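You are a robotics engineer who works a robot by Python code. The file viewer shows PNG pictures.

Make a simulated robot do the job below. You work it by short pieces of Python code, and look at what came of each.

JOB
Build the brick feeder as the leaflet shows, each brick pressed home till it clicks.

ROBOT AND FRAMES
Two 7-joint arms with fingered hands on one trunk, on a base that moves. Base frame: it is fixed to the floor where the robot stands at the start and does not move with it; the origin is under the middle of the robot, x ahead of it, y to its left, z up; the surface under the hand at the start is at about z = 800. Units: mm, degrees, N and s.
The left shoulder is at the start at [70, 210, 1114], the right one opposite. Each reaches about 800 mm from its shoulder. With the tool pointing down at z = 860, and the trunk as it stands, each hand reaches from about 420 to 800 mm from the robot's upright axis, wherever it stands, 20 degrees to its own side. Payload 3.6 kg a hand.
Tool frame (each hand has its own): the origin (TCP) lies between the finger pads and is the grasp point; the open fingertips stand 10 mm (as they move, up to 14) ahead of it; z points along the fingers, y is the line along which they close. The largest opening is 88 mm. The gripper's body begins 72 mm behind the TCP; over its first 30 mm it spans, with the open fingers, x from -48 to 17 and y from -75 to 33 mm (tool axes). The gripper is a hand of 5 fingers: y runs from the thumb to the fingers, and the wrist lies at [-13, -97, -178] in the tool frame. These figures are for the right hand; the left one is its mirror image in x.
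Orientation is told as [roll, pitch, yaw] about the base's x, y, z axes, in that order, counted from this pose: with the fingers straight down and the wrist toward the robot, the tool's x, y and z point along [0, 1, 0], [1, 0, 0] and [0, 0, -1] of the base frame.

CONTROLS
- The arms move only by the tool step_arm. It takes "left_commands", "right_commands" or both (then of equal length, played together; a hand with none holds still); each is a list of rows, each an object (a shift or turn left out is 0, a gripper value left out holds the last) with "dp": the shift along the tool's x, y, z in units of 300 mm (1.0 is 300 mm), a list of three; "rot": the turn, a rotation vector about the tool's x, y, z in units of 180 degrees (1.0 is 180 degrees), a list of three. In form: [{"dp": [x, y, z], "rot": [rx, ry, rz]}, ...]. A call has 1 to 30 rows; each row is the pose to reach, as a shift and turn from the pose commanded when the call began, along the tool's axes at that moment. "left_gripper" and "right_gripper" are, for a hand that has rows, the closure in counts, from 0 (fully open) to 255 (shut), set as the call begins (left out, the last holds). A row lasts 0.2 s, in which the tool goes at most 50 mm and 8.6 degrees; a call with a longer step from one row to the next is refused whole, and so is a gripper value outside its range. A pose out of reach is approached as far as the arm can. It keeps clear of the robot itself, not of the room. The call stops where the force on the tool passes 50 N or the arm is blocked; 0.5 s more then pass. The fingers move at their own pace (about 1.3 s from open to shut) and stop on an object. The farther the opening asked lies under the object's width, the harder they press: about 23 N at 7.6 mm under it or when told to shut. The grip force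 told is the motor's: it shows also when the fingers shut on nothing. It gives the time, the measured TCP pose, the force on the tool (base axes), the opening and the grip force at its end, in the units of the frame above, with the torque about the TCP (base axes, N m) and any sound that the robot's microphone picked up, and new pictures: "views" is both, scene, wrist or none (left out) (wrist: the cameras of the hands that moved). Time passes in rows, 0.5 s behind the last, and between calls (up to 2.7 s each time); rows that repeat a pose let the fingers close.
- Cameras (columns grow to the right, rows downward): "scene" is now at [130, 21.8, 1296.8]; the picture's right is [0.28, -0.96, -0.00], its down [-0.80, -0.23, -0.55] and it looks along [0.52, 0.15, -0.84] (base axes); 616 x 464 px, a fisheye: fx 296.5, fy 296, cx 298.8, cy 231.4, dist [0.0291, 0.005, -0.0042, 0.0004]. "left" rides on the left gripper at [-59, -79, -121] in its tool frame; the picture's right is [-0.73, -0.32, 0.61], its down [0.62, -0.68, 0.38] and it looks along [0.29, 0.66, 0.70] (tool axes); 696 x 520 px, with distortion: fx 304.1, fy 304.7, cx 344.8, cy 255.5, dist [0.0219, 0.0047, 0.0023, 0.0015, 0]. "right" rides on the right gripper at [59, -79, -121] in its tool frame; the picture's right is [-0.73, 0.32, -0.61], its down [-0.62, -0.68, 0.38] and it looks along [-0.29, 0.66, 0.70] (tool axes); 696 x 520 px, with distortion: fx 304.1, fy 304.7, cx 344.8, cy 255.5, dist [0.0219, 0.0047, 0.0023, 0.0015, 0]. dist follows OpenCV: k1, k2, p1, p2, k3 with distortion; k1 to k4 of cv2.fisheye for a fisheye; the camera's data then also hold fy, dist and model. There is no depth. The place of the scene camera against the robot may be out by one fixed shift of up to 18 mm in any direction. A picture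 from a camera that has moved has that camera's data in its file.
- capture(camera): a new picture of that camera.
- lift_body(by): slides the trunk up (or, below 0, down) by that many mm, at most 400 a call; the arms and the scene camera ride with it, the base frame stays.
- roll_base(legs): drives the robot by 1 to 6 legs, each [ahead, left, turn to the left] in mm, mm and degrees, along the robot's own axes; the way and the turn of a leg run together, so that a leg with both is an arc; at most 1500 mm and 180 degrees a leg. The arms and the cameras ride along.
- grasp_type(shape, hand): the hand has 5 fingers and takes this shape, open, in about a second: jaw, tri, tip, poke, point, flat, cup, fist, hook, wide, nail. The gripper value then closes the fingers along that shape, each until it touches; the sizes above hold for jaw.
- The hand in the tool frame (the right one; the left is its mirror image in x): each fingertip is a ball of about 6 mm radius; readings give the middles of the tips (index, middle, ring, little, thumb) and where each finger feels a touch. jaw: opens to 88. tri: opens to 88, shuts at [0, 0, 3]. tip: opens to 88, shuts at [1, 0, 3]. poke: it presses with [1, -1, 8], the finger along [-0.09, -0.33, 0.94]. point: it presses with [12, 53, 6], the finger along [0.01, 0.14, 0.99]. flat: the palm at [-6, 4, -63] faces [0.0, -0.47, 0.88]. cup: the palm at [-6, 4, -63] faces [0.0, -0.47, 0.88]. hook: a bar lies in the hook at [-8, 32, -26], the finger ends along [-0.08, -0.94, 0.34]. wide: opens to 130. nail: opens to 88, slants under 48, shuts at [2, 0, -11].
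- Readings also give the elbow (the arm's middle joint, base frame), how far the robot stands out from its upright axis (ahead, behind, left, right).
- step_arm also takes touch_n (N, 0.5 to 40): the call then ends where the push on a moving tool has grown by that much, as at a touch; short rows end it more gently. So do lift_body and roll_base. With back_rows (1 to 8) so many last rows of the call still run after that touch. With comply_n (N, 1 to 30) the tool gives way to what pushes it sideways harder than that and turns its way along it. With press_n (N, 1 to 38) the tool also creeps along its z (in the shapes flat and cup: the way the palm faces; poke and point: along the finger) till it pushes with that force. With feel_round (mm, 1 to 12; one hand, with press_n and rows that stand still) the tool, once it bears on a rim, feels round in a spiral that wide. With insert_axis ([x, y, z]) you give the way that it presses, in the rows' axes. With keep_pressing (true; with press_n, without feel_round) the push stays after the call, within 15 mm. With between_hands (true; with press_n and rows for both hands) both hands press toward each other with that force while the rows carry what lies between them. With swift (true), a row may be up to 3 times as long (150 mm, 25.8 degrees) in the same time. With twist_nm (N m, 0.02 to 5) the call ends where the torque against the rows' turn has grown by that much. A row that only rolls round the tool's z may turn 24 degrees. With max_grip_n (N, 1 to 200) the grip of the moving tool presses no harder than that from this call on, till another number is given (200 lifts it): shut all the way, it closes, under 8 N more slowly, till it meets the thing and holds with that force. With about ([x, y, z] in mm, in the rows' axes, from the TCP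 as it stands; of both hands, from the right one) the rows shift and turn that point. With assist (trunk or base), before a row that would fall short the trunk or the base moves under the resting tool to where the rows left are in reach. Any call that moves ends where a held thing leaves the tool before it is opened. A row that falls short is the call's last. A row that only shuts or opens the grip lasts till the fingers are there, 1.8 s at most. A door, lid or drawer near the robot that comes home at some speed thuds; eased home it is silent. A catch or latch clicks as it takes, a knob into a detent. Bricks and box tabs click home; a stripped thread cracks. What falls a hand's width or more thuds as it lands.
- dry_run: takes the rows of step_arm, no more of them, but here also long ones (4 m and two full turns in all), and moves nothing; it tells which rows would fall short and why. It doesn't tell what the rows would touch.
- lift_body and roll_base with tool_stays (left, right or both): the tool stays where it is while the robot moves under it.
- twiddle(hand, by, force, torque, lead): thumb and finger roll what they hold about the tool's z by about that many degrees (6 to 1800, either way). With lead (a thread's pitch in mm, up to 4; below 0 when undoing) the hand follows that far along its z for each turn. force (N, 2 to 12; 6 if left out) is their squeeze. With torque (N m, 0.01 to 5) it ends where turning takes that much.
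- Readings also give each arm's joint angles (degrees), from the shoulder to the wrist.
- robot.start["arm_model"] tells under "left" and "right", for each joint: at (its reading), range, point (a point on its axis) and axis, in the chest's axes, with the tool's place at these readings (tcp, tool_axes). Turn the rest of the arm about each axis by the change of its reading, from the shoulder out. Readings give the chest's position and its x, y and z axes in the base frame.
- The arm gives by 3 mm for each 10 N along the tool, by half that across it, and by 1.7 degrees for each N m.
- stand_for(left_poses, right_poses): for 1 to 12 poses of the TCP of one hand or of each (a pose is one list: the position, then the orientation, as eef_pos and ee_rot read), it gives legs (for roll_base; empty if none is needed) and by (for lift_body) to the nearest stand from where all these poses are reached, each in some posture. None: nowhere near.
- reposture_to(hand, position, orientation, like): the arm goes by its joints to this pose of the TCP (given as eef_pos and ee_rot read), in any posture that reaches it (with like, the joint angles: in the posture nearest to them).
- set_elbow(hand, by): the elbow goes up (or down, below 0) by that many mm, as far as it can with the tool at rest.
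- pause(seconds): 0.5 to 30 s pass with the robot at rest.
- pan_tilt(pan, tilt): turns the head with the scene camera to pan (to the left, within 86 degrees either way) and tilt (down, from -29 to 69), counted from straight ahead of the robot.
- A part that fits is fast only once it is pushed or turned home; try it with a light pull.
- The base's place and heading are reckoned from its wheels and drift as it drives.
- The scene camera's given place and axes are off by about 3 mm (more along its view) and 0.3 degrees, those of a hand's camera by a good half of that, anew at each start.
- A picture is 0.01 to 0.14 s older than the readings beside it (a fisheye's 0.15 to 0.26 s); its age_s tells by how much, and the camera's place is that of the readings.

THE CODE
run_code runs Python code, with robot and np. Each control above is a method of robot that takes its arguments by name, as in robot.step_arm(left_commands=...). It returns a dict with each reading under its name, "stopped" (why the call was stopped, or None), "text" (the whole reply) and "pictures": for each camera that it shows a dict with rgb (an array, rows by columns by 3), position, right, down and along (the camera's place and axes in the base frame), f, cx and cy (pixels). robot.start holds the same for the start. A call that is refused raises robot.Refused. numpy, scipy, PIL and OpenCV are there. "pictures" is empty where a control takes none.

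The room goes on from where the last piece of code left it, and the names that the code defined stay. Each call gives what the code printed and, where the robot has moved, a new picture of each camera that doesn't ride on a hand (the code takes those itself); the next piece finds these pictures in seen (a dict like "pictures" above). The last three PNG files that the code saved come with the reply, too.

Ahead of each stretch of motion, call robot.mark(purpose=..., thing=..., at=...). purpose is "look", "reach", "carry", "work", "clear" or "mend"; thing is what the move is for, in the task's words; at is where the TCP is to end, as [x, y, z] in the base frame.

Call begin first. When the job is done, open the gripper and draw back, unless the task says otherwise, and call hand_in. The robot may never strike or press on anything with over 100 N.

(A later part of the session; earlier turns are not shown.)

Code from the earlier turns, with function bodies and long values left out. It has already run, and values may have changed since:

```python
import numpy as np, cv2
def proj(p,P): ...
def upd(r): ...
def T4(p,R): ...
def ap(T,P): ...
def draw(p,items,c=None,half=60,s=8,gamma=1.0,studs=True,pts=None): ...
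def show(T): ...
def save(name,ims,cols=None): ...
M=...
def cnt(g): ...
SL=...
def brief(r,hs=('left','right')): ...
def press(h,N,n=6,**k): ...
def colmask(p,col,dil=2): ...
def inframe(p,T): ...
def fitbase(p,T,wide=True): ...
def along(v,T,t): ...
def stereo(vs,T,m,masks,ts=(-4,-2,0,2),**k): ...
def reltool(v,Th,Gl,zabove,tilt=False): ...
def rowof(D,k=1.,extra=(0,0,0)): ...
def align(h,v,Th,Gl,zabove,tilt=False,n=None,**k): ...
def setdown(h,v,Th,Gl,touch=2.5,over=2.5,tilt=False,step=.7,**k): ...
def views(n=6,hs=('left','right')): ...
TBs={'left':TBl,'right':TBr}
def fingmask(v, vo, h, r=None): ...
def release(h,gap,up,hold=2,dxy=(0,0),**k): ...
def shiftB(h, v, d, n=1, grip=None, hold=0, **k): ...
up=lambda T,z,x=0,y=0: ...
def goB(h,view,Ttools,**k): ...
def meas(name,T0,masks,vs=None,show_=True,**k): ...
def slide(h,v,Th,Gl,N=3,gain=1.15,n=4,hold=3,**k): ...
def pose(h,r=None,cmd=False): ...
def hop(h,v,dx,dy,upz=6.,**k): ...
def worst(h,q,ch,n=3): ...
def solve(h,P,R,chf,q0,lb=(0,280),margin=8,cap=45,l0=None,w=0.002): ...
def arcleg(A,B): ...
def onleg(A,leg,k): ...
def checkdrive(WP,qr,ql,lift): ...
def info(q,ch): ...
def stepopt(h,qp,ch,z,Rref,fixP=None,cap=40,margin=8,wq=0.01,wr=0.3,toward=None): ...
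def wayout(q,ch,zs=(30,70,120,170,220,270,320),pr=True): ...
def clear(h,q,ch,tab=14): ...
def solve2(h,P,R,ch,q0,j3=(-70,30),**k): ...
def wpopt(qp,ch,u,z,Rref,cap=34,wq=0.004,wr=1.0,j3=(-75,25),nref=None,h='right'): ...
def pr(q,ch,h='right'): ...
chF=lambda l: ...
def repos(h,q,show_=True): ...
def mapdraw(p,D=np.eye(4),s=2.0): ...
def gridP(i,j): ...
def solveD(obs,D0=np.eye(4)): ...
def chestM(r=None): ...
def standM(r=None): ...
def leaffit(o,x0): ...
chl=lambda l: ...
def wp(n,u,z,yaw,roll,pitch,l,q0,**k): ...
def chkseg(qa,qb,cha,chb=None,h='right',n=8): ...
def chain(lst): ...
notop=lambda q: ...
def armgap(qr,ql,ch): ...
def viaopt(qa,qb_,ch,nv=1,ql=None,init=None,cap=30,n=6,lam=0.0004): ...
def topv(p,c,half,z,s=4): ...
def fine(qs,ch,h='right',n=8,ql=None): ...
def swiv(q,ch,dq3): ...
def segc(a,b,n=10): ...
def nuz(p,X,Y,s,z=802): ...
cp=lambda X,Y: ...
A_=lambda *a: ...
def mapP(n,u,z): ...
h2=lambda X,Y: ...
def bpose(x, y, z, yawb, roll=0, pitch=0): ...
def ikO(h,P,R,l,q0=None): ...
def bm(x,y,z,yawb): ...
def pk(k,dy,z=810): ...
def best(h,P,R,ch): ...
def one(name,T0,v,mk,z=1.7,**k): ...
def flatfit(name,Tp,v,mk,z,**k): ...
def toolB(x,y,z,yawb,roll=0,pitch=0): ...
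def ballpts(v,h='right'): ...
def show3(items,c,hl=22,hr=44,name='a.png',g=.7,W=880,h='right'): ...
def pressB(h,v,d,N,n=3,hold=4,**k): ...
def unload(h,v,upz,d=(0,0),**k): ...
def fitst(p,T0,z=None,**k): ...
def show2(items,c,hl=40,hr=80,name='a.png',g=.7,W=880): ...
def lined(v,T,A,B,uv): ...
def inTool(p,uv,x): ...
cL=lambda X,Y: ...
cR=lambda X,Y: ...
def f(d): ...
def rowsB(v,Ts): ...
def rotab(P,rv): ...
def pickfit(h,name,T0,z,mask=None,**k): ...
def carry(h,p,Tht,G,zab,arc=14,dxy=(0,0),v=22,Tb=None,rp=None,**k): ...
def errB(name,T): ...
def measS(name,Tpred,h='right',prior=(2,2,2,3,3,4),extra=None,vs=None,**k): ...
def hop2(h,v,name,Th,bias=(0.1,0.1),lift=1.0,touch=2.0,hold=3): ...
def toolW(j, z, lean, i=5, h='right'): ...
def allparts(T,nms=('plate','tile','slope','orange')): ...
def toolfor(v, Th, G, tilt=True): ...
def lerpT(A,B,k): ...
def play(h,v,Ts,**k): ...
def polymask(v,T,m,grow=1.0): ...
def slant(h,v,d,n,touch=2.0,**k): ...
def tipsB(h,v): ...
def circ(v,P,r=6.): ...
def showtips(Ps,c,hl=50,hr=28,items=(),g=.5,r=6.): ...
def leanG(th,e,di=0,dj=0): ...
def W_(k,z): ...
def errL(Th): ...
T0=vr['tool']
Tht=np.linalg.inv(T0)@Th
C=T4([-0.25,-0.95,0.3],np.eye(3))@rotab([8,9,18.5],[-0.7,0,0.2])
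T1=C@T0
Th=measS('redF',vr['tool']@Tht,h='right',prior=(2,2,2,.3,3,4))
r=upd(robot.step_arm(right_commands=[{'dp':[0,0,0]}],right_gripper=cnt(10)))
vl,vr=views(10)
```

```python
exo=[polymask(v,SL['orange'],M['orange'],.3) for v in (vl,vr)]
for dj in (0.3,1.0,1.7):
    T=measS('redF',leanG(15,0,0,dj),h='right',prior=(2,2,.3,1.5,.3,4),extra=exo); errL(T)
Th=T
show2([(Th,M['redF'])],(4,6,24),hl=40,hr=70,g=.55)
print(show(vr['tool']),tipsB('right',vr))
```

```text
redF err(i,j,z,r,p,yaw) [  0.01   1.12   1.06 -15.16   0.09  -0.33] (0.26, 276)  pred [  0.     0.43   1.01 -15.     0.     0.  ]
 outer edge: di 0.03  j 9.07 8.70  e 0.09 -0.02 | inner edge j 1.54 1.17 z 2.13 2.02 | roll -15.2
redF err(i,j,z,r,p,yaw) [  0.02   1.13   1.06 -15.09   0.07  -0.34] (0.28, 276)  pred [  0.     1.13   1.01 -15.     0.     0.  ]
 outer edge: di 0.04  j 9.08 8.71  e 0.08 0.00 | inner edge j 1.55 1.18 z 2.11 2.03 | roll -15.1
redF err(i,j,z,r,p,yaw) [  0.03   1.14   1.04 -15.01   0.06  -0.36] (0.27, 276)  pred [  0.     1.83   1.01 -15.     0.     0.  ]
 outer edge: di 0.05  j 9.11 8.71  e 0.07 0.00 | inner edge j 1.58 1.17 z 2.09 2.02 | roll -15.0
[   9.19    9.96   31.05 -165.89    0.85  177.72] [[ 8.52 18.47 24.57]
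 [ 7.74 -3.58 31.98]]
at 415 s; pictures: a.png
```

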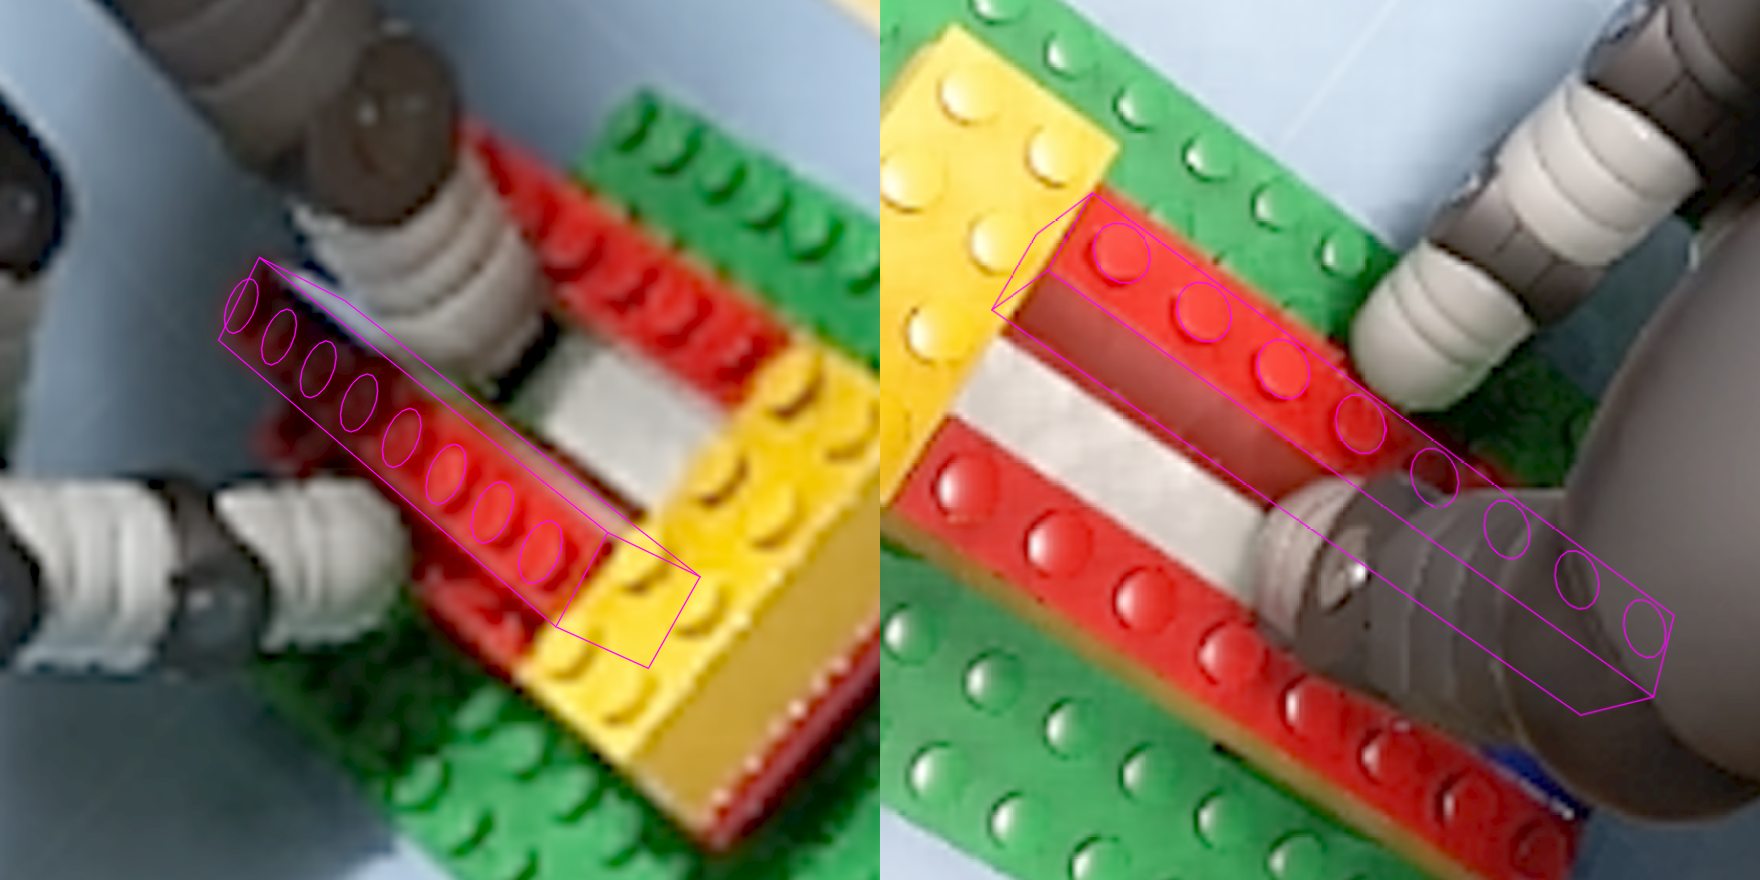

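```python
robot.mark(purpose='work',thing='second red 1x8 brick',at=[float(x) for x in ap(TBs['right'],np.array([[9,-2,29.5]]))[0]])
T0=vr['tool']
r=play('right',vr,[up(T0,5,0,.3),up(T0,11,0,.3)])
vv=dict(tool=up(T0,11,0,.3)); T1=toolW(-2.0,44,0,i=9); T2=toolW(-2.0,36,0,i=9)
r=play('right',vv,[lerpT(vv['tool'],T1,k) for k in (.2,.6,1,1)]+[lerpT(T1,T2,k) for k in (.6,1,1)],right_gripper=cnt(34))
vl,vr=views(8); print(show(vr['tool']),tipsB('right',vr))
Th=measS('redF',Th,h='right',prior=(2,2,.3,1.5,.3,4),extra=[polymask(v,SL['orange'],M['orange'],.3) for v in (vl,vr)]); errL(Th)
show2([(Th,M['redF'])],(8,0,26),hl=50,hr=100,g=.55)
```

```text
t=416.3 stopped=None
 right pos [353.3, -156.1, 839.9] rot [-0.6, 14.0, 29.9] F [0.1, 0.3, 0.4] M [-0.03, -0.01, 0.01] gap 11.9 grip 0.1 q [49, 41, -84, 108, 32, -71, 70]
   tips [[1.7, 10.3, 2.6], [-7.4, -3.1, -42.5], [1.2, -11.7, 2.2]]
  > stops so far: 1
t=418.0 stopped=None
 right pos [342.4, -163.6, 834.6] rot [0.2, 0.5, 32.2] F [0.1, -0.2, 0.6] M [0.0, -0.03, 0.02] gap 34.0 grip 0.2 q [44, 45, -87, 115, 10, -66, 79]
   tips [[0.4, 23.0, 3.2], [-7.6, -3.0, -39.8], [-0.3, -23.5, 3.6]]
  > stops so far: 1
base left [ 341.12 -154.76  800.27   -0.02   -0.18  -57.72] (0.14, 457)
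base right [ 339.16 -152.26  799.01    0.01   -0.04  -57.63] (0.11, 373)
[   9.72   -2.88   36.05 -179.53   -0.03 -179.99] [[  9.32  20.09  32.66]
 [ 10.03 -26.41  32.64]]
redF err(i,j,z,r,p,yaw) [  0.04   1.2    1.07 -14.13   0.    -0.45] (0.19, 316)  pred [  0.03   1.14   1.04 -15.01   0.06  -0.36]
 outer edge: di 0.07  j 9.24 8.73  e 0.12 0.12 | inner edge j 1.67 1.17 z 2.03 2.03 | roll -14.1
at 418 s; pictures: scene, a.png
```

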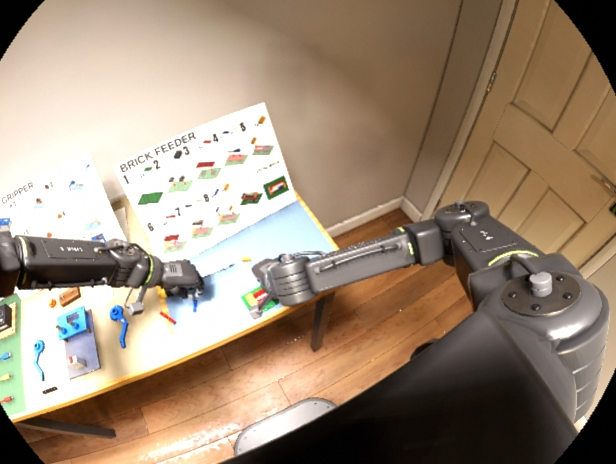

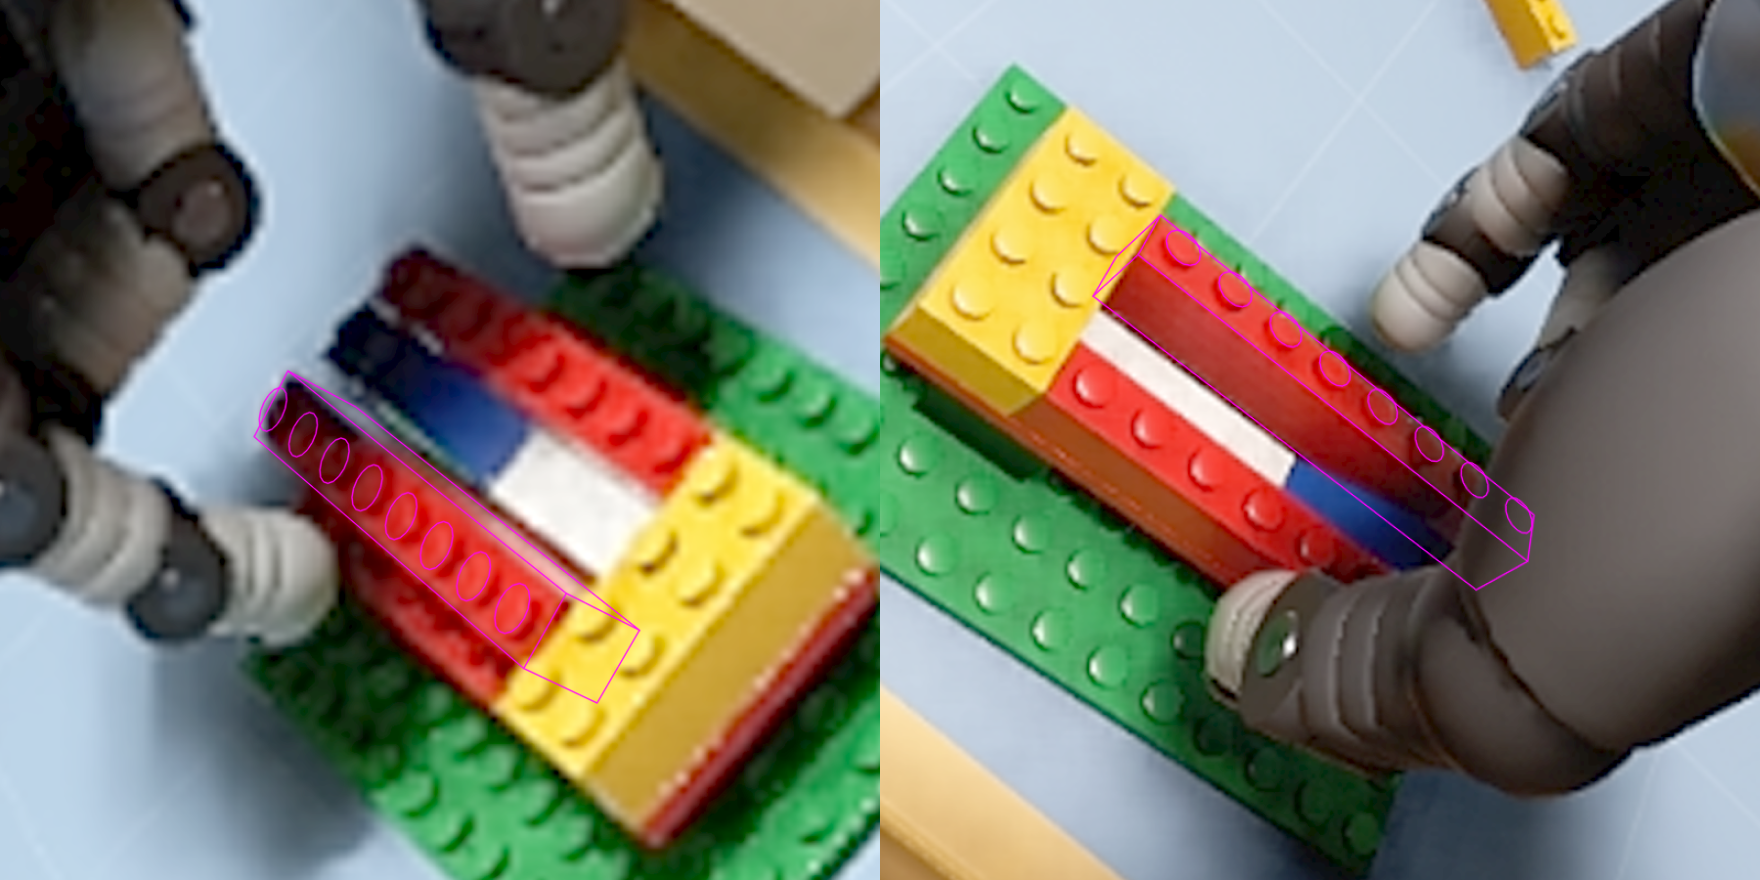

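```python
r=shiftB('right',vr,(-1.8,1.2,-6.2),n=3,hold=1,touch_n=2.5)
r=upd(robot.step_arm(right_commands=[{'dp':[0,0,0]}]*4,right_gripper=cnt(25),max_grip_n=5)); brief(r,('right',))
vl,vr=views(8); print(show(vr['tool']),tipsB('right',vr))
exo=[polymask(v,SL['orange'],M['orange'],.3) for v in (vl,vr)]
for th,e in ((0,1.3),(7,.4),(14,0)):
    T=measS('redF',leanG(th,e),h='right',prior=(2,2,2,4,1,4),extra=exo); errL(T)
show2([],(8,0,26),hl=50,hr=100,g=.55)
```

```text
t=419.2 stopped=None
 right pos [341.8, -161.8, 827.5] rot [0.2, 0.5, 32.2] F [0.6, 0.3, -0.7] M [0.06, 0.01, 0.01] gap 34.0 grip 0.0 q [43, 44, -87, 114, 10, -66, 79]
   tips [[0.4, 23.0, 3.2], [-7.6, -3.0, -39.8], [-0.3, -23.5, 3.6]]
  > stops so far: 1
t=420.6 stopped=None
 right pos [341.9, -161.8, 827.4] rot [0.2, 0.5, 32.2] F [-0.3, 0.3, -0.1] M [0.03, -0.02, -0.01] gap 24.1 grip 0.1 q [43, 44, -87, 114, 10, -66, 79]
   tips [[-0.2, 18.9, 4.1], [-7.0, -3.9, -40.2], [0.2, -20.0, 2.5]]
  > right_mean force: [-0.07, 0.17, -0.03]
  > stops so far: 1
base left [ 343.79 -152.67  800.3     0.04   -0.1   -56.98] (0.14, 435)
base right [ 342.41 -151.41  799.58    0.02    0.01  -56.97] (0.12, 356)
[   8.08   -5.1    29.21 -179.52   -0.06  179.33] [[  8.5   13.76  24.95]
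 [  7.65 -25.11  26.88]]
redF err(i,j,z,r,p,yaw) [ 0.12  0.95  1.55  6.21 -0.4  -0.41] (0.21, 265)  pred [0.  0.  1.3 0.  0.  0. ]
 outer edge: di 0.15  j 9.05 8.60  e 1.75 2.20 | inner edge j 1.30 0.84 z 0.91 1.35 | roll 6.2
redF err(i,j,z,r,p,yaw) [ 0.13  0.86  1.53  5.65 -0.44 -0.4 ] (0.21, 262)  pred [ 0.    0.03  0.88 -7.    0.    0.  ]
 outer edge: di 0.16  j 8.96 8.52  e 1.67 2.16 | inner edge j 1.20 0.76 z 0.90 1.39 | roll 5.7
redF err(i,j,z,r,p,yaw) [-3.64 -0.9   3.84 -6.66 -0.04 -0.19] (0.21, 231)  pred [  0.     0.12   0.94 -14.     0.     0.  ]
 outer edge: di -3.63  j 7.08 6.87  e 3.36 3.41 | inner edge j -0.66 -0.88 z 4.26 4.31 | roll -6.7
at 421 s; pictures: scene, a.png
```

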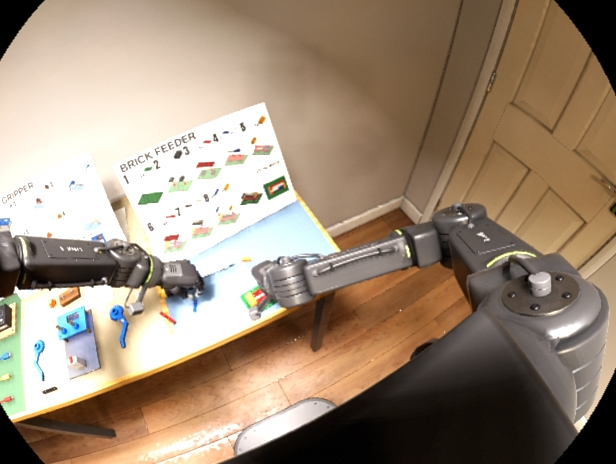

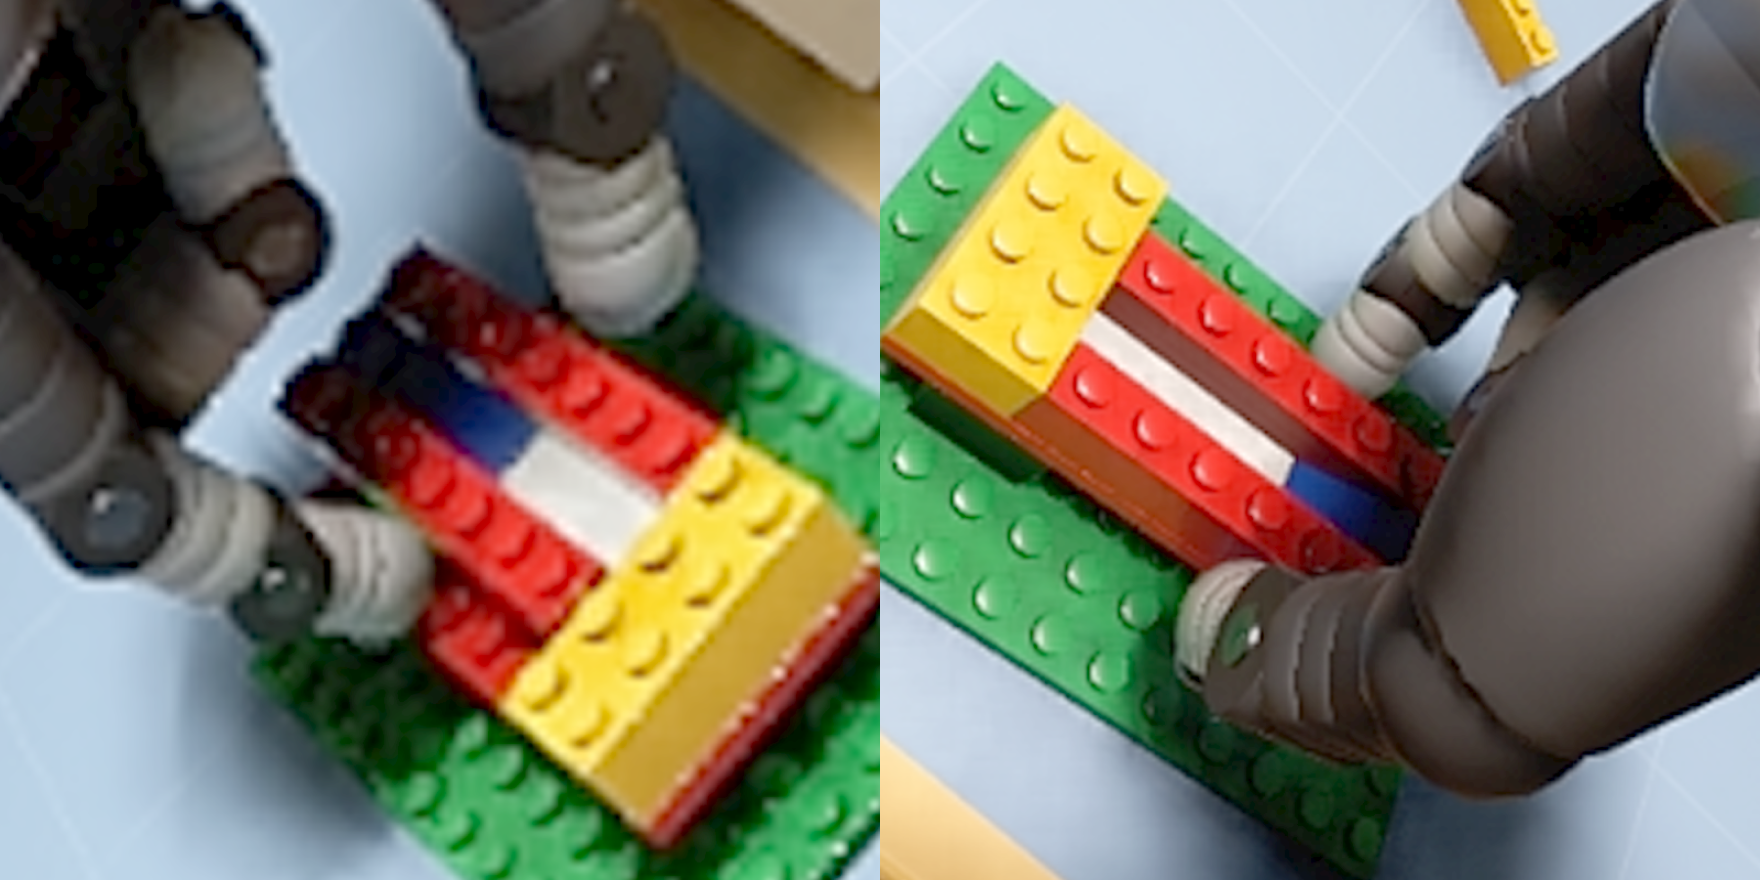

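```python
G=up(SL['redF'],1.3); G2=up(rotab([8,4,17.55],[6,0,0])@up(SL['redF'],1.55),0,0,.92)
cl=proj(vl,np.array([-10,8,22.])).ravel(); cr=proj(vr,np.array([-10,2,22.])).ravel()
vl,vr=views(16)
ns=dict(M['redF'],st=[])
save('a.png',[draw(vl,[(G,ns)],c=cl,half=17,s=18,gamma=.55),draw(vl,[],c=cl,half=17,s=18,gamma=.55),draw(vl,[(G2,ns)],c=cl,half=17,s=18,gamma=.55)])
save('b.png',[draw(vr,[(G,M['redF'])],c=cr,half=34,s=9,gamma=.55),draw(vr,[],c=cr,half=34,s=9,gamma=.55),draw(vr,[(G2,M['redF'])],c=cr,half=34,s=9,gamma=.55)])
print(vl['position'],vr['position'])
```

```text
base left [ 343.79 -152.67  800.29    0.04   -0.1   -56.98] (0.14, 437)
base right [ 342.41 -151.41  799.58    0.02    0.01  -56.96] (0.11, 354)
[-227.95   18.54  180.73] [-51.71 -82.38 150.94]
at 421 s; pictures: a.png, b.png
```

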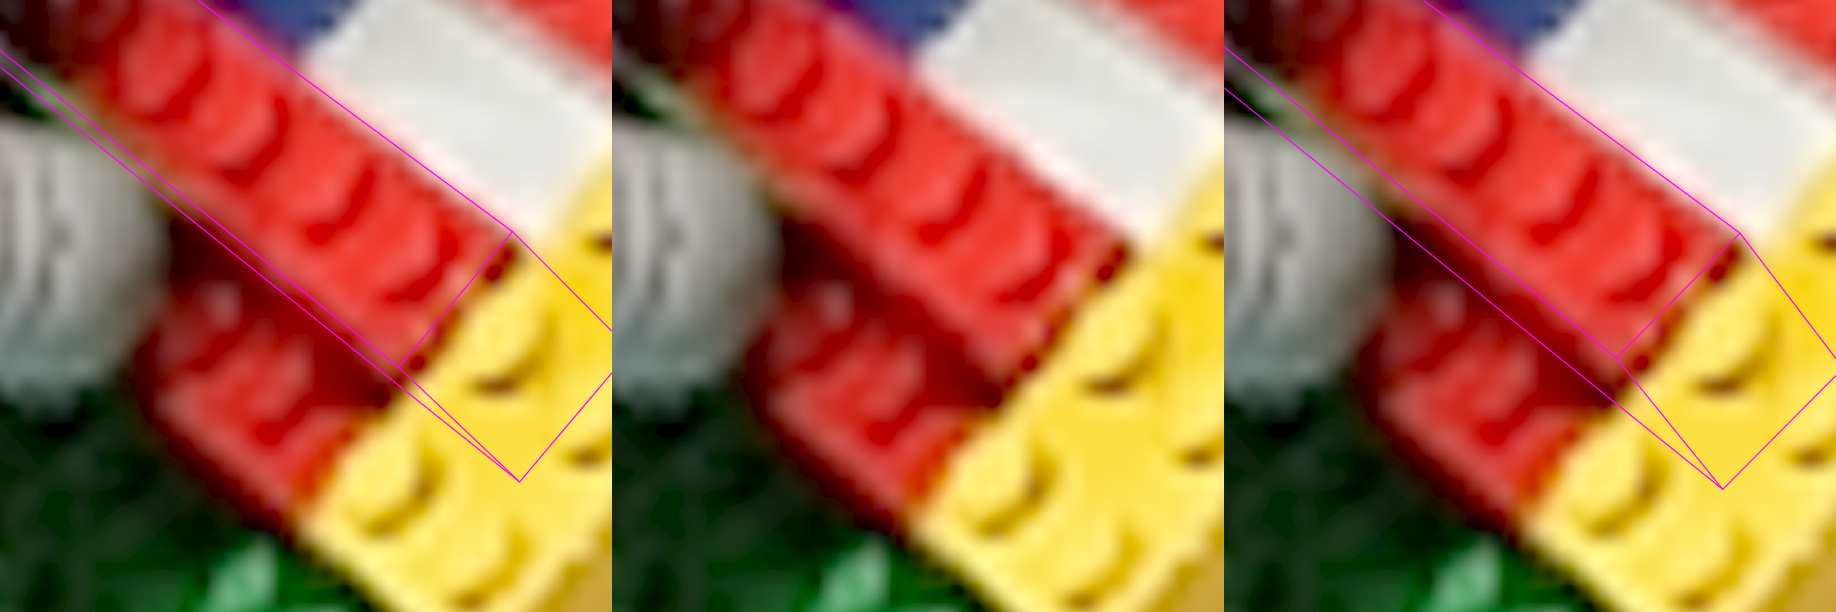

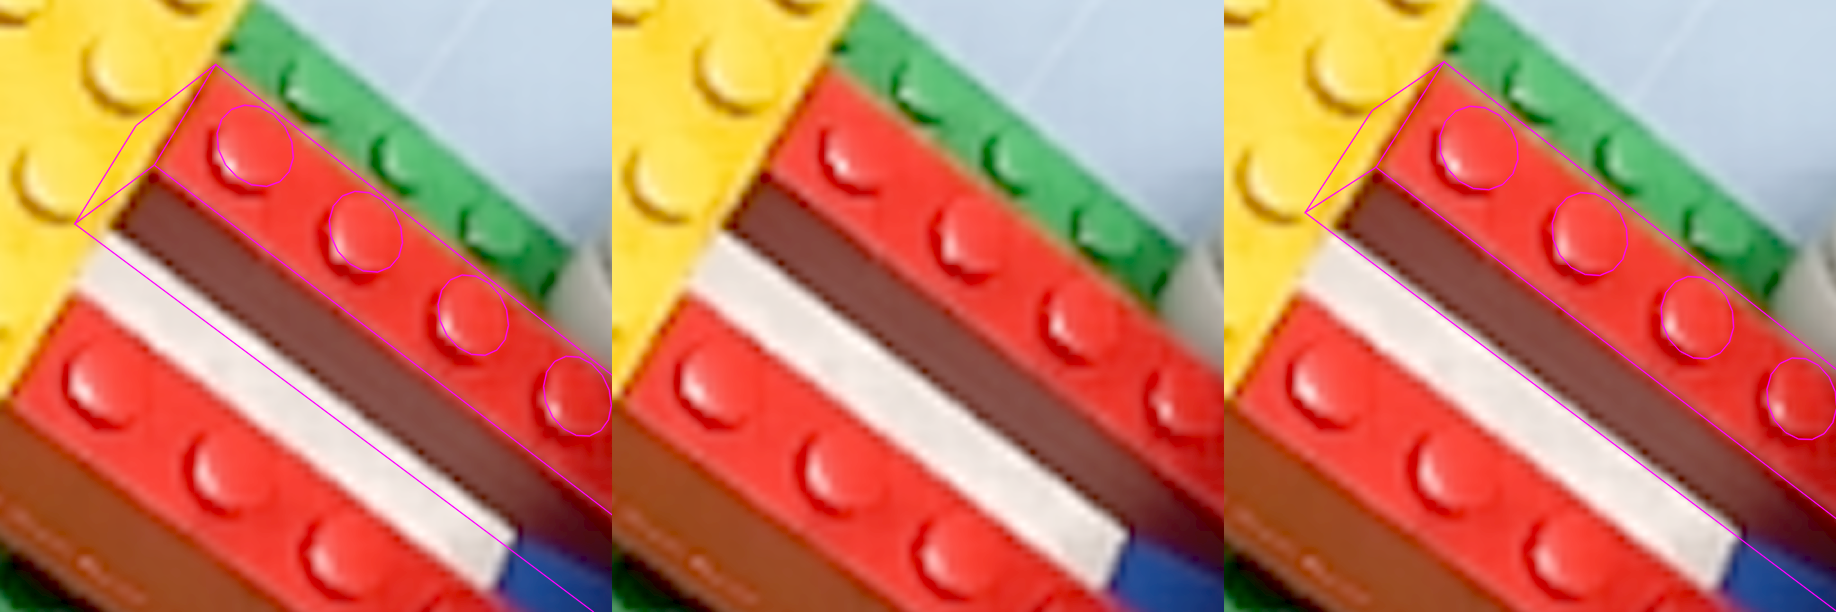

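```python
ex=[polymask(v,SL['orange'],M['orange'],.3) for v in (vl,vr)]
ex[1]=ex[1]|polymask(vr,SL['tile'],dict(M['tile'],h=1.5),.5)|colmask(vr,'blue')
T=measS('redF',G,h='right',prior=(2,2,2,4,1,4),extra=ex); errL(T)
r=release('right',30,14,hold=1)
T0=up(vr['tool'],14); vv=dict(tool=T0)
Rr=np.array([[0,-1,0],[-1,0,0],[0,0,-1.]]); T1=T4([4,5.3,43],Rr)
goB('right',vv,[lerpT(T0,up(T1,5),.5),T1],dry_=True)
```

```text
redF err(i,j,z,r,p,yaw) [-1.16 -0.52  2.19 -2.79 -0.28 -0.42] (0.16, 159)  pred [0.  0.  1.3 0.  0.  0. ]
 outer edge: di -1.13  j 7.61 7.14  e 1.84 2.15 | inner edge j -0.18 -0.65 z 2.22 2.53 | roll -2.8
t=422.0 stopped=None
 right pos [342.5, -162.1, 841.6] rot [0.2, 0.5, 32.2] F [0.5, 0.0, 1.1] M [-0.02, -0.03, -0.01] gap 29.3 grip 0.1 q [44, 45, -86, 116, 11, -68, 78]
   tips [[-0.3, 21.7, 3.8], [-6.7, -2.8, -40.3], [0.2, -22.0, 1.9]]
  > stops so far: 1
every row is in reach
right fingertips at the last pose, as now bent (base frame): [[338.0, -134.0, 838.0], [356.0, -151.0, 882.0], [370.0, -146.0, 888.0], [378.0, -142.0, 894.0], [361.0, -170.0, 840.0]]
at 422 s; pictures: scene
```

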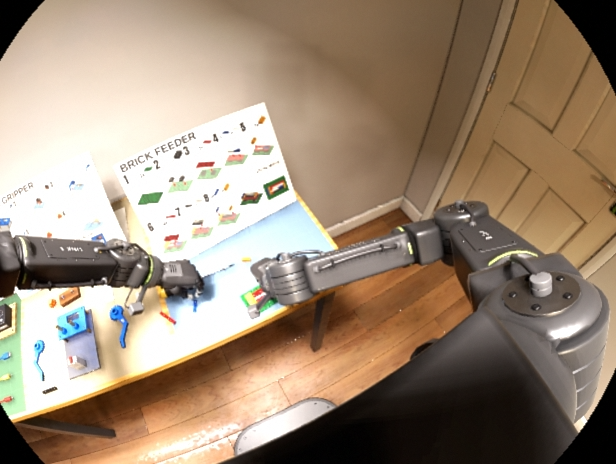

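```python
r=goB('right',vv,[lerpT(T0,up(T1,5),.5),T1],grip=cnt(5),w=8.)
vl,vr=views(10); print(show(vr['tool']),tipsB('right',vr))
ex=[polymask(vl,SL['orange'],M['orange'],.3),polymask(vr,SL['slope'],M['slope'],.3)&False]
Th=measS('redF',G,h='right',prior=(2,2,2,3,1,4),extra=ex); errL(Th)
show2([(G,M['redF'])],(8,4,26),hl=50,hr=110,g=.55)
cr=proj(vr,np.array([34,2,22.])).ravel()
save('b.png',[draw(vr,[(G,M['redF'])],c=cr,half=44,s=10,gamma=.55),draw(vr,[],c=cr,half=44,s=10,gamma=.55)])
```

```text
t=425.2 stopped=None
 right pos [349.9, -153.0, 843.1] rot [-0.2, -0.2, 123.0] F [0.8, 0.0, 1.4] M [-0.02, 0.03, 0.01] gap 4.7 grip 0.0 q [71, 42, -109, 90, 114, -37, -70]
   tips [[0.4, 8.8, 3.2], [-6.7, -2.8, -40.3], [0.0, -8.6, 3.6]]
  > stops so far: 1
base left [ 343.88 -152.59  800.32    0.09   -0.1   -56.95] (0.13, 495)
base right [ 337.9  -154.18  798.8    -0.13   -0.11  -57.05] (0.14, 378)
[  2.96   7.73  43.66 179.63   0.41 -90.  ] [[-5.86  7.36 40.52]
 [11.53  7.76 40.01]]
redF err(i,j,z,r,p,yaw) [ 0.13  0.41  1.63  3.16 -0.33 -0.43] (0.23, 267)  pred [0.  0.  1.3 0.  0.  0. ]
 outer edge: di 0.16  j 8.54 8.07  e 1.66 2.03 | inner edge j 0.76 0.28 z 1.23 1.60 | roll 3.2
at 425 s; pictures: scene, a.png, b.png
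```

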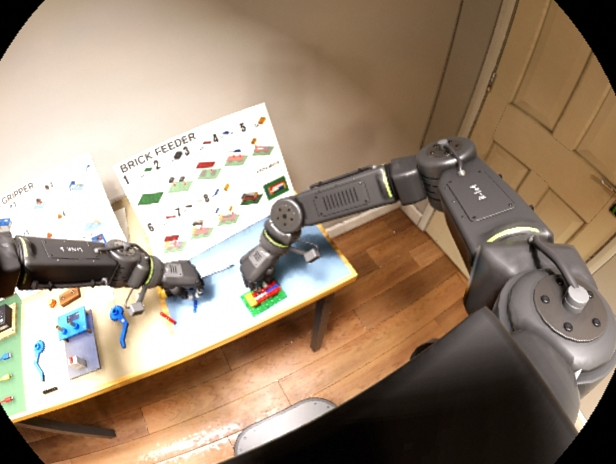

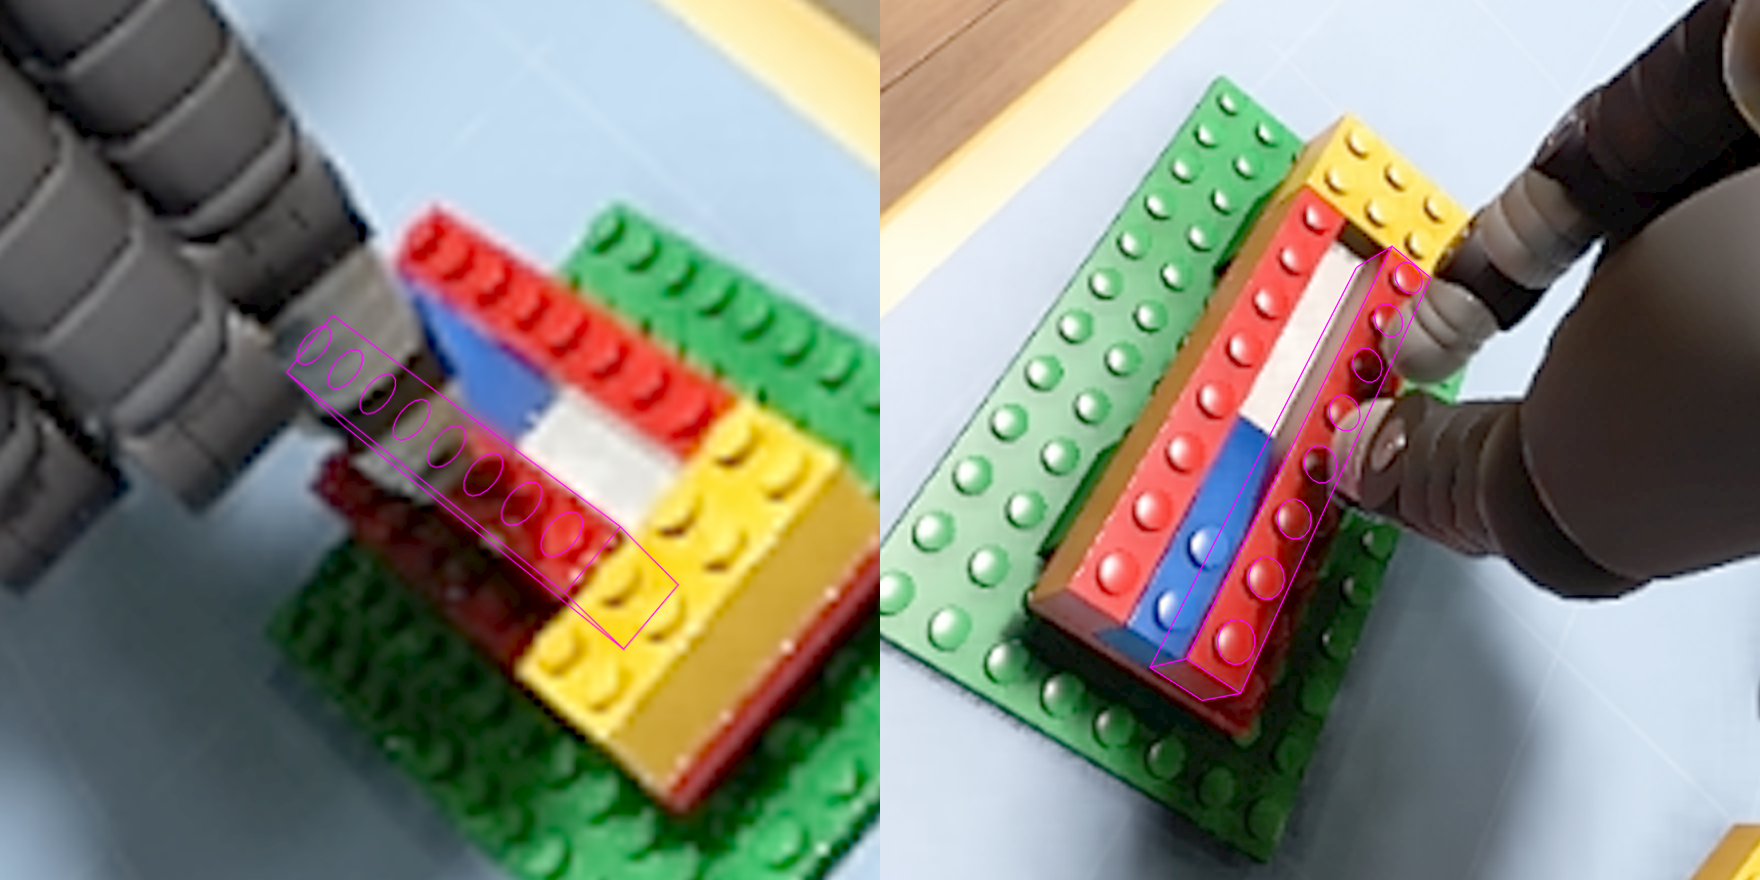

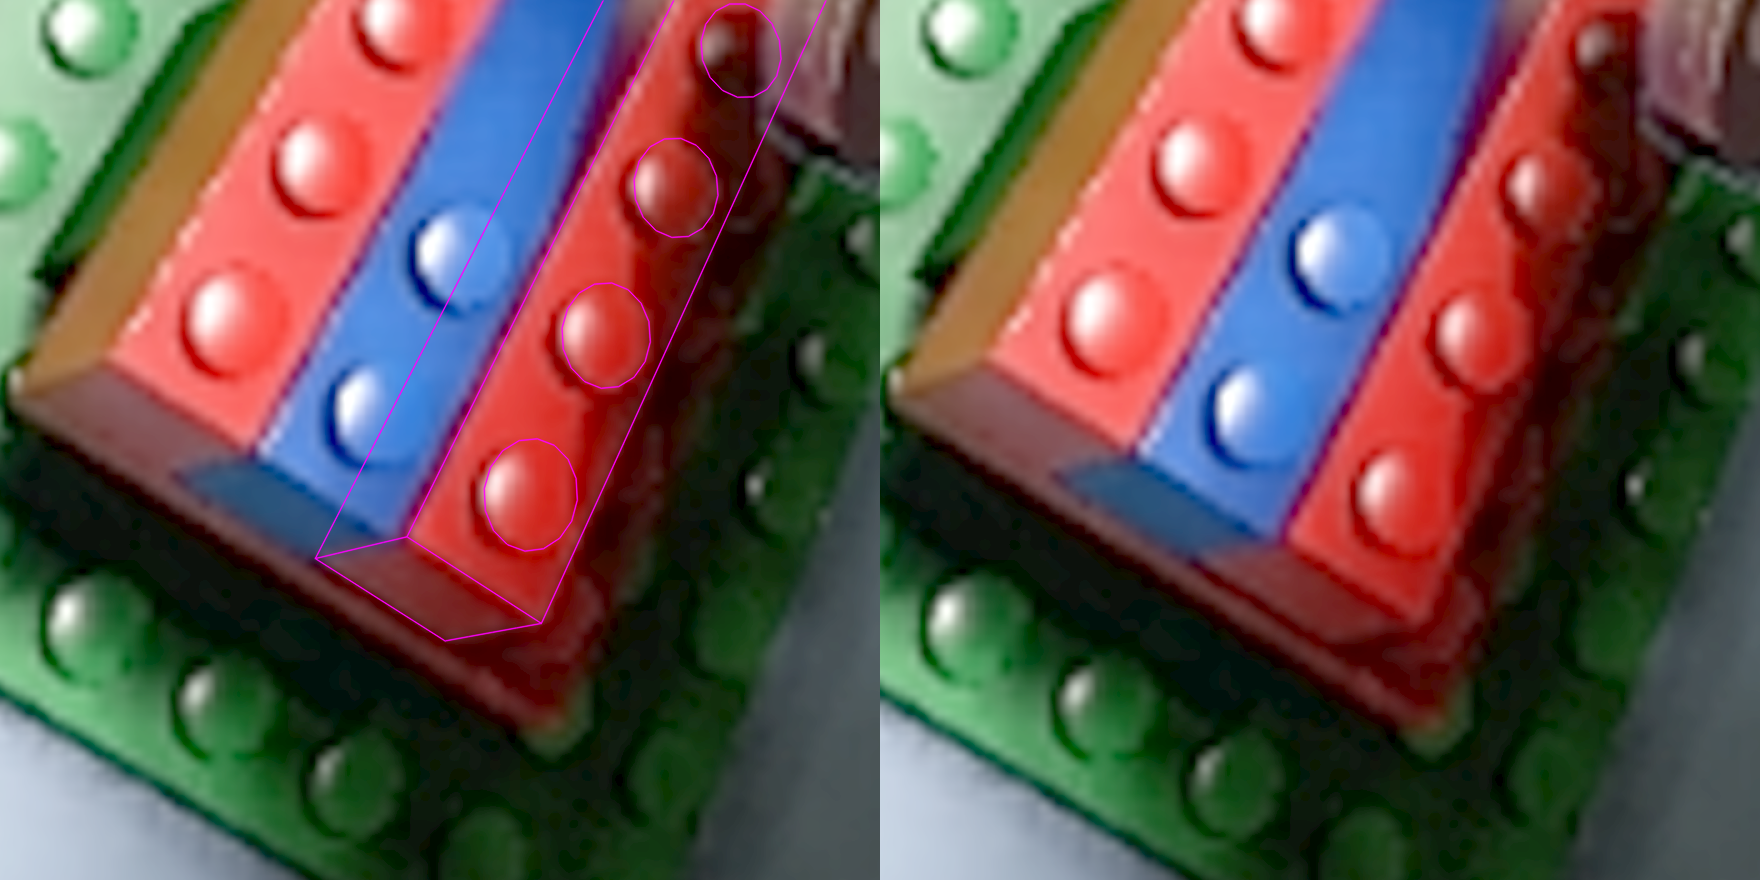

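```python
tp=tipsB('right',vr); showtips(list(tp),(3,6,38),hl=28,hr=50,g=.55)
```

```text
at 425 s; pictures: a.png
```

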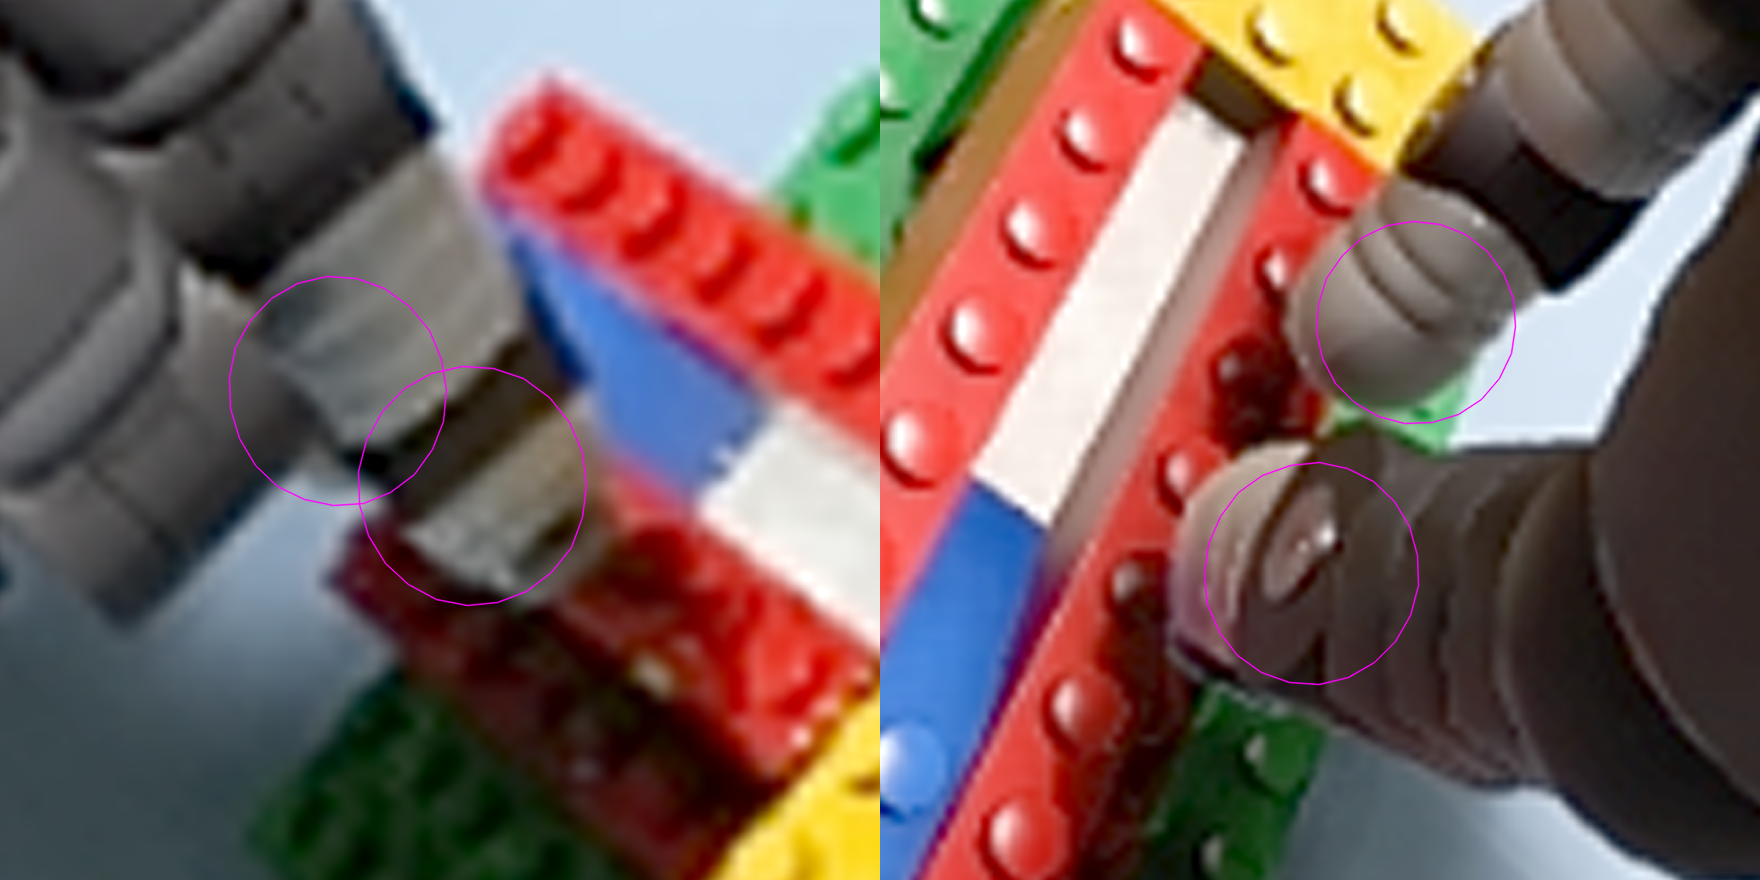

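```python
r=shiftB('right',vr,(1.0,-2.2,-2.0),n=1,hold=1)
r=press('right',36,n=14,max_grip_n=7)
vl,vr=views(8); print(show(vr['tool']))
Th=measS('redF',SL['redF'],h='right',prior=(2,2,2,.5,1,3))
show2([(SL['redF'],M['redF'])],(8,4,26),hl=50,hr=110,g=.55)
```

```text
t=425.8 stopped=None
 right pos [349.6, -154.1, 839.5] rot [-0.2, -0.1, 123.0] F [-0.9, 0.5, -0.2] M [-0.01, -0.01, -0.01] gap 4.7 grip 0.1 q [70, 42, -109, 90, 114, -37, -71]
   tips [[0.4, 8.8, 3.2], [-6.7, -2.8, -40.3], [0.0, -8.6, 3.6]]
  > stops so far: 1
t=428.7 stopped=None
 right pos [349.6, -154.7, 834.4] rot [-0.5, 0.3, 122.9] F [1.5, -6.2, 35.4] M [-0.33, -0.07, 0.0] gap 7.8 grip 6.7 q [69, 41, -108, 88, 114, -38, -72]
   tips [[2.0, 3.8, 1.5], [-7.2, -2.5, -48.4], [0.8, -7.0, 1.2]]
  > right_mean force: [0.93, -3.73, 28.98]
  > right_touch: [[0.9, 3.1, 6.6], -, -, -, [3.7, -9.0, 7.5]]
  > heard: click
  > stops so far: 1
base left [ 343.83 -152.44  800.44    0.07   -0.16  -56.82] (0.12, 487)
base right [ 338.19 -154.96  799.51   -0.1    -0.16  -56.97] (0.13, 389)
[   6.06    6.41   35.28 -179.85    0.74  -89.96]
redF err(i,j,z,r,p,yaw) [-0.07  0.35 -0.18  0.52  0.17 -0.31] (0.33, 254)  pred [0. 0. 0. 0. 0. 0.]
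at 429 s; pictures: scene, a.png
```

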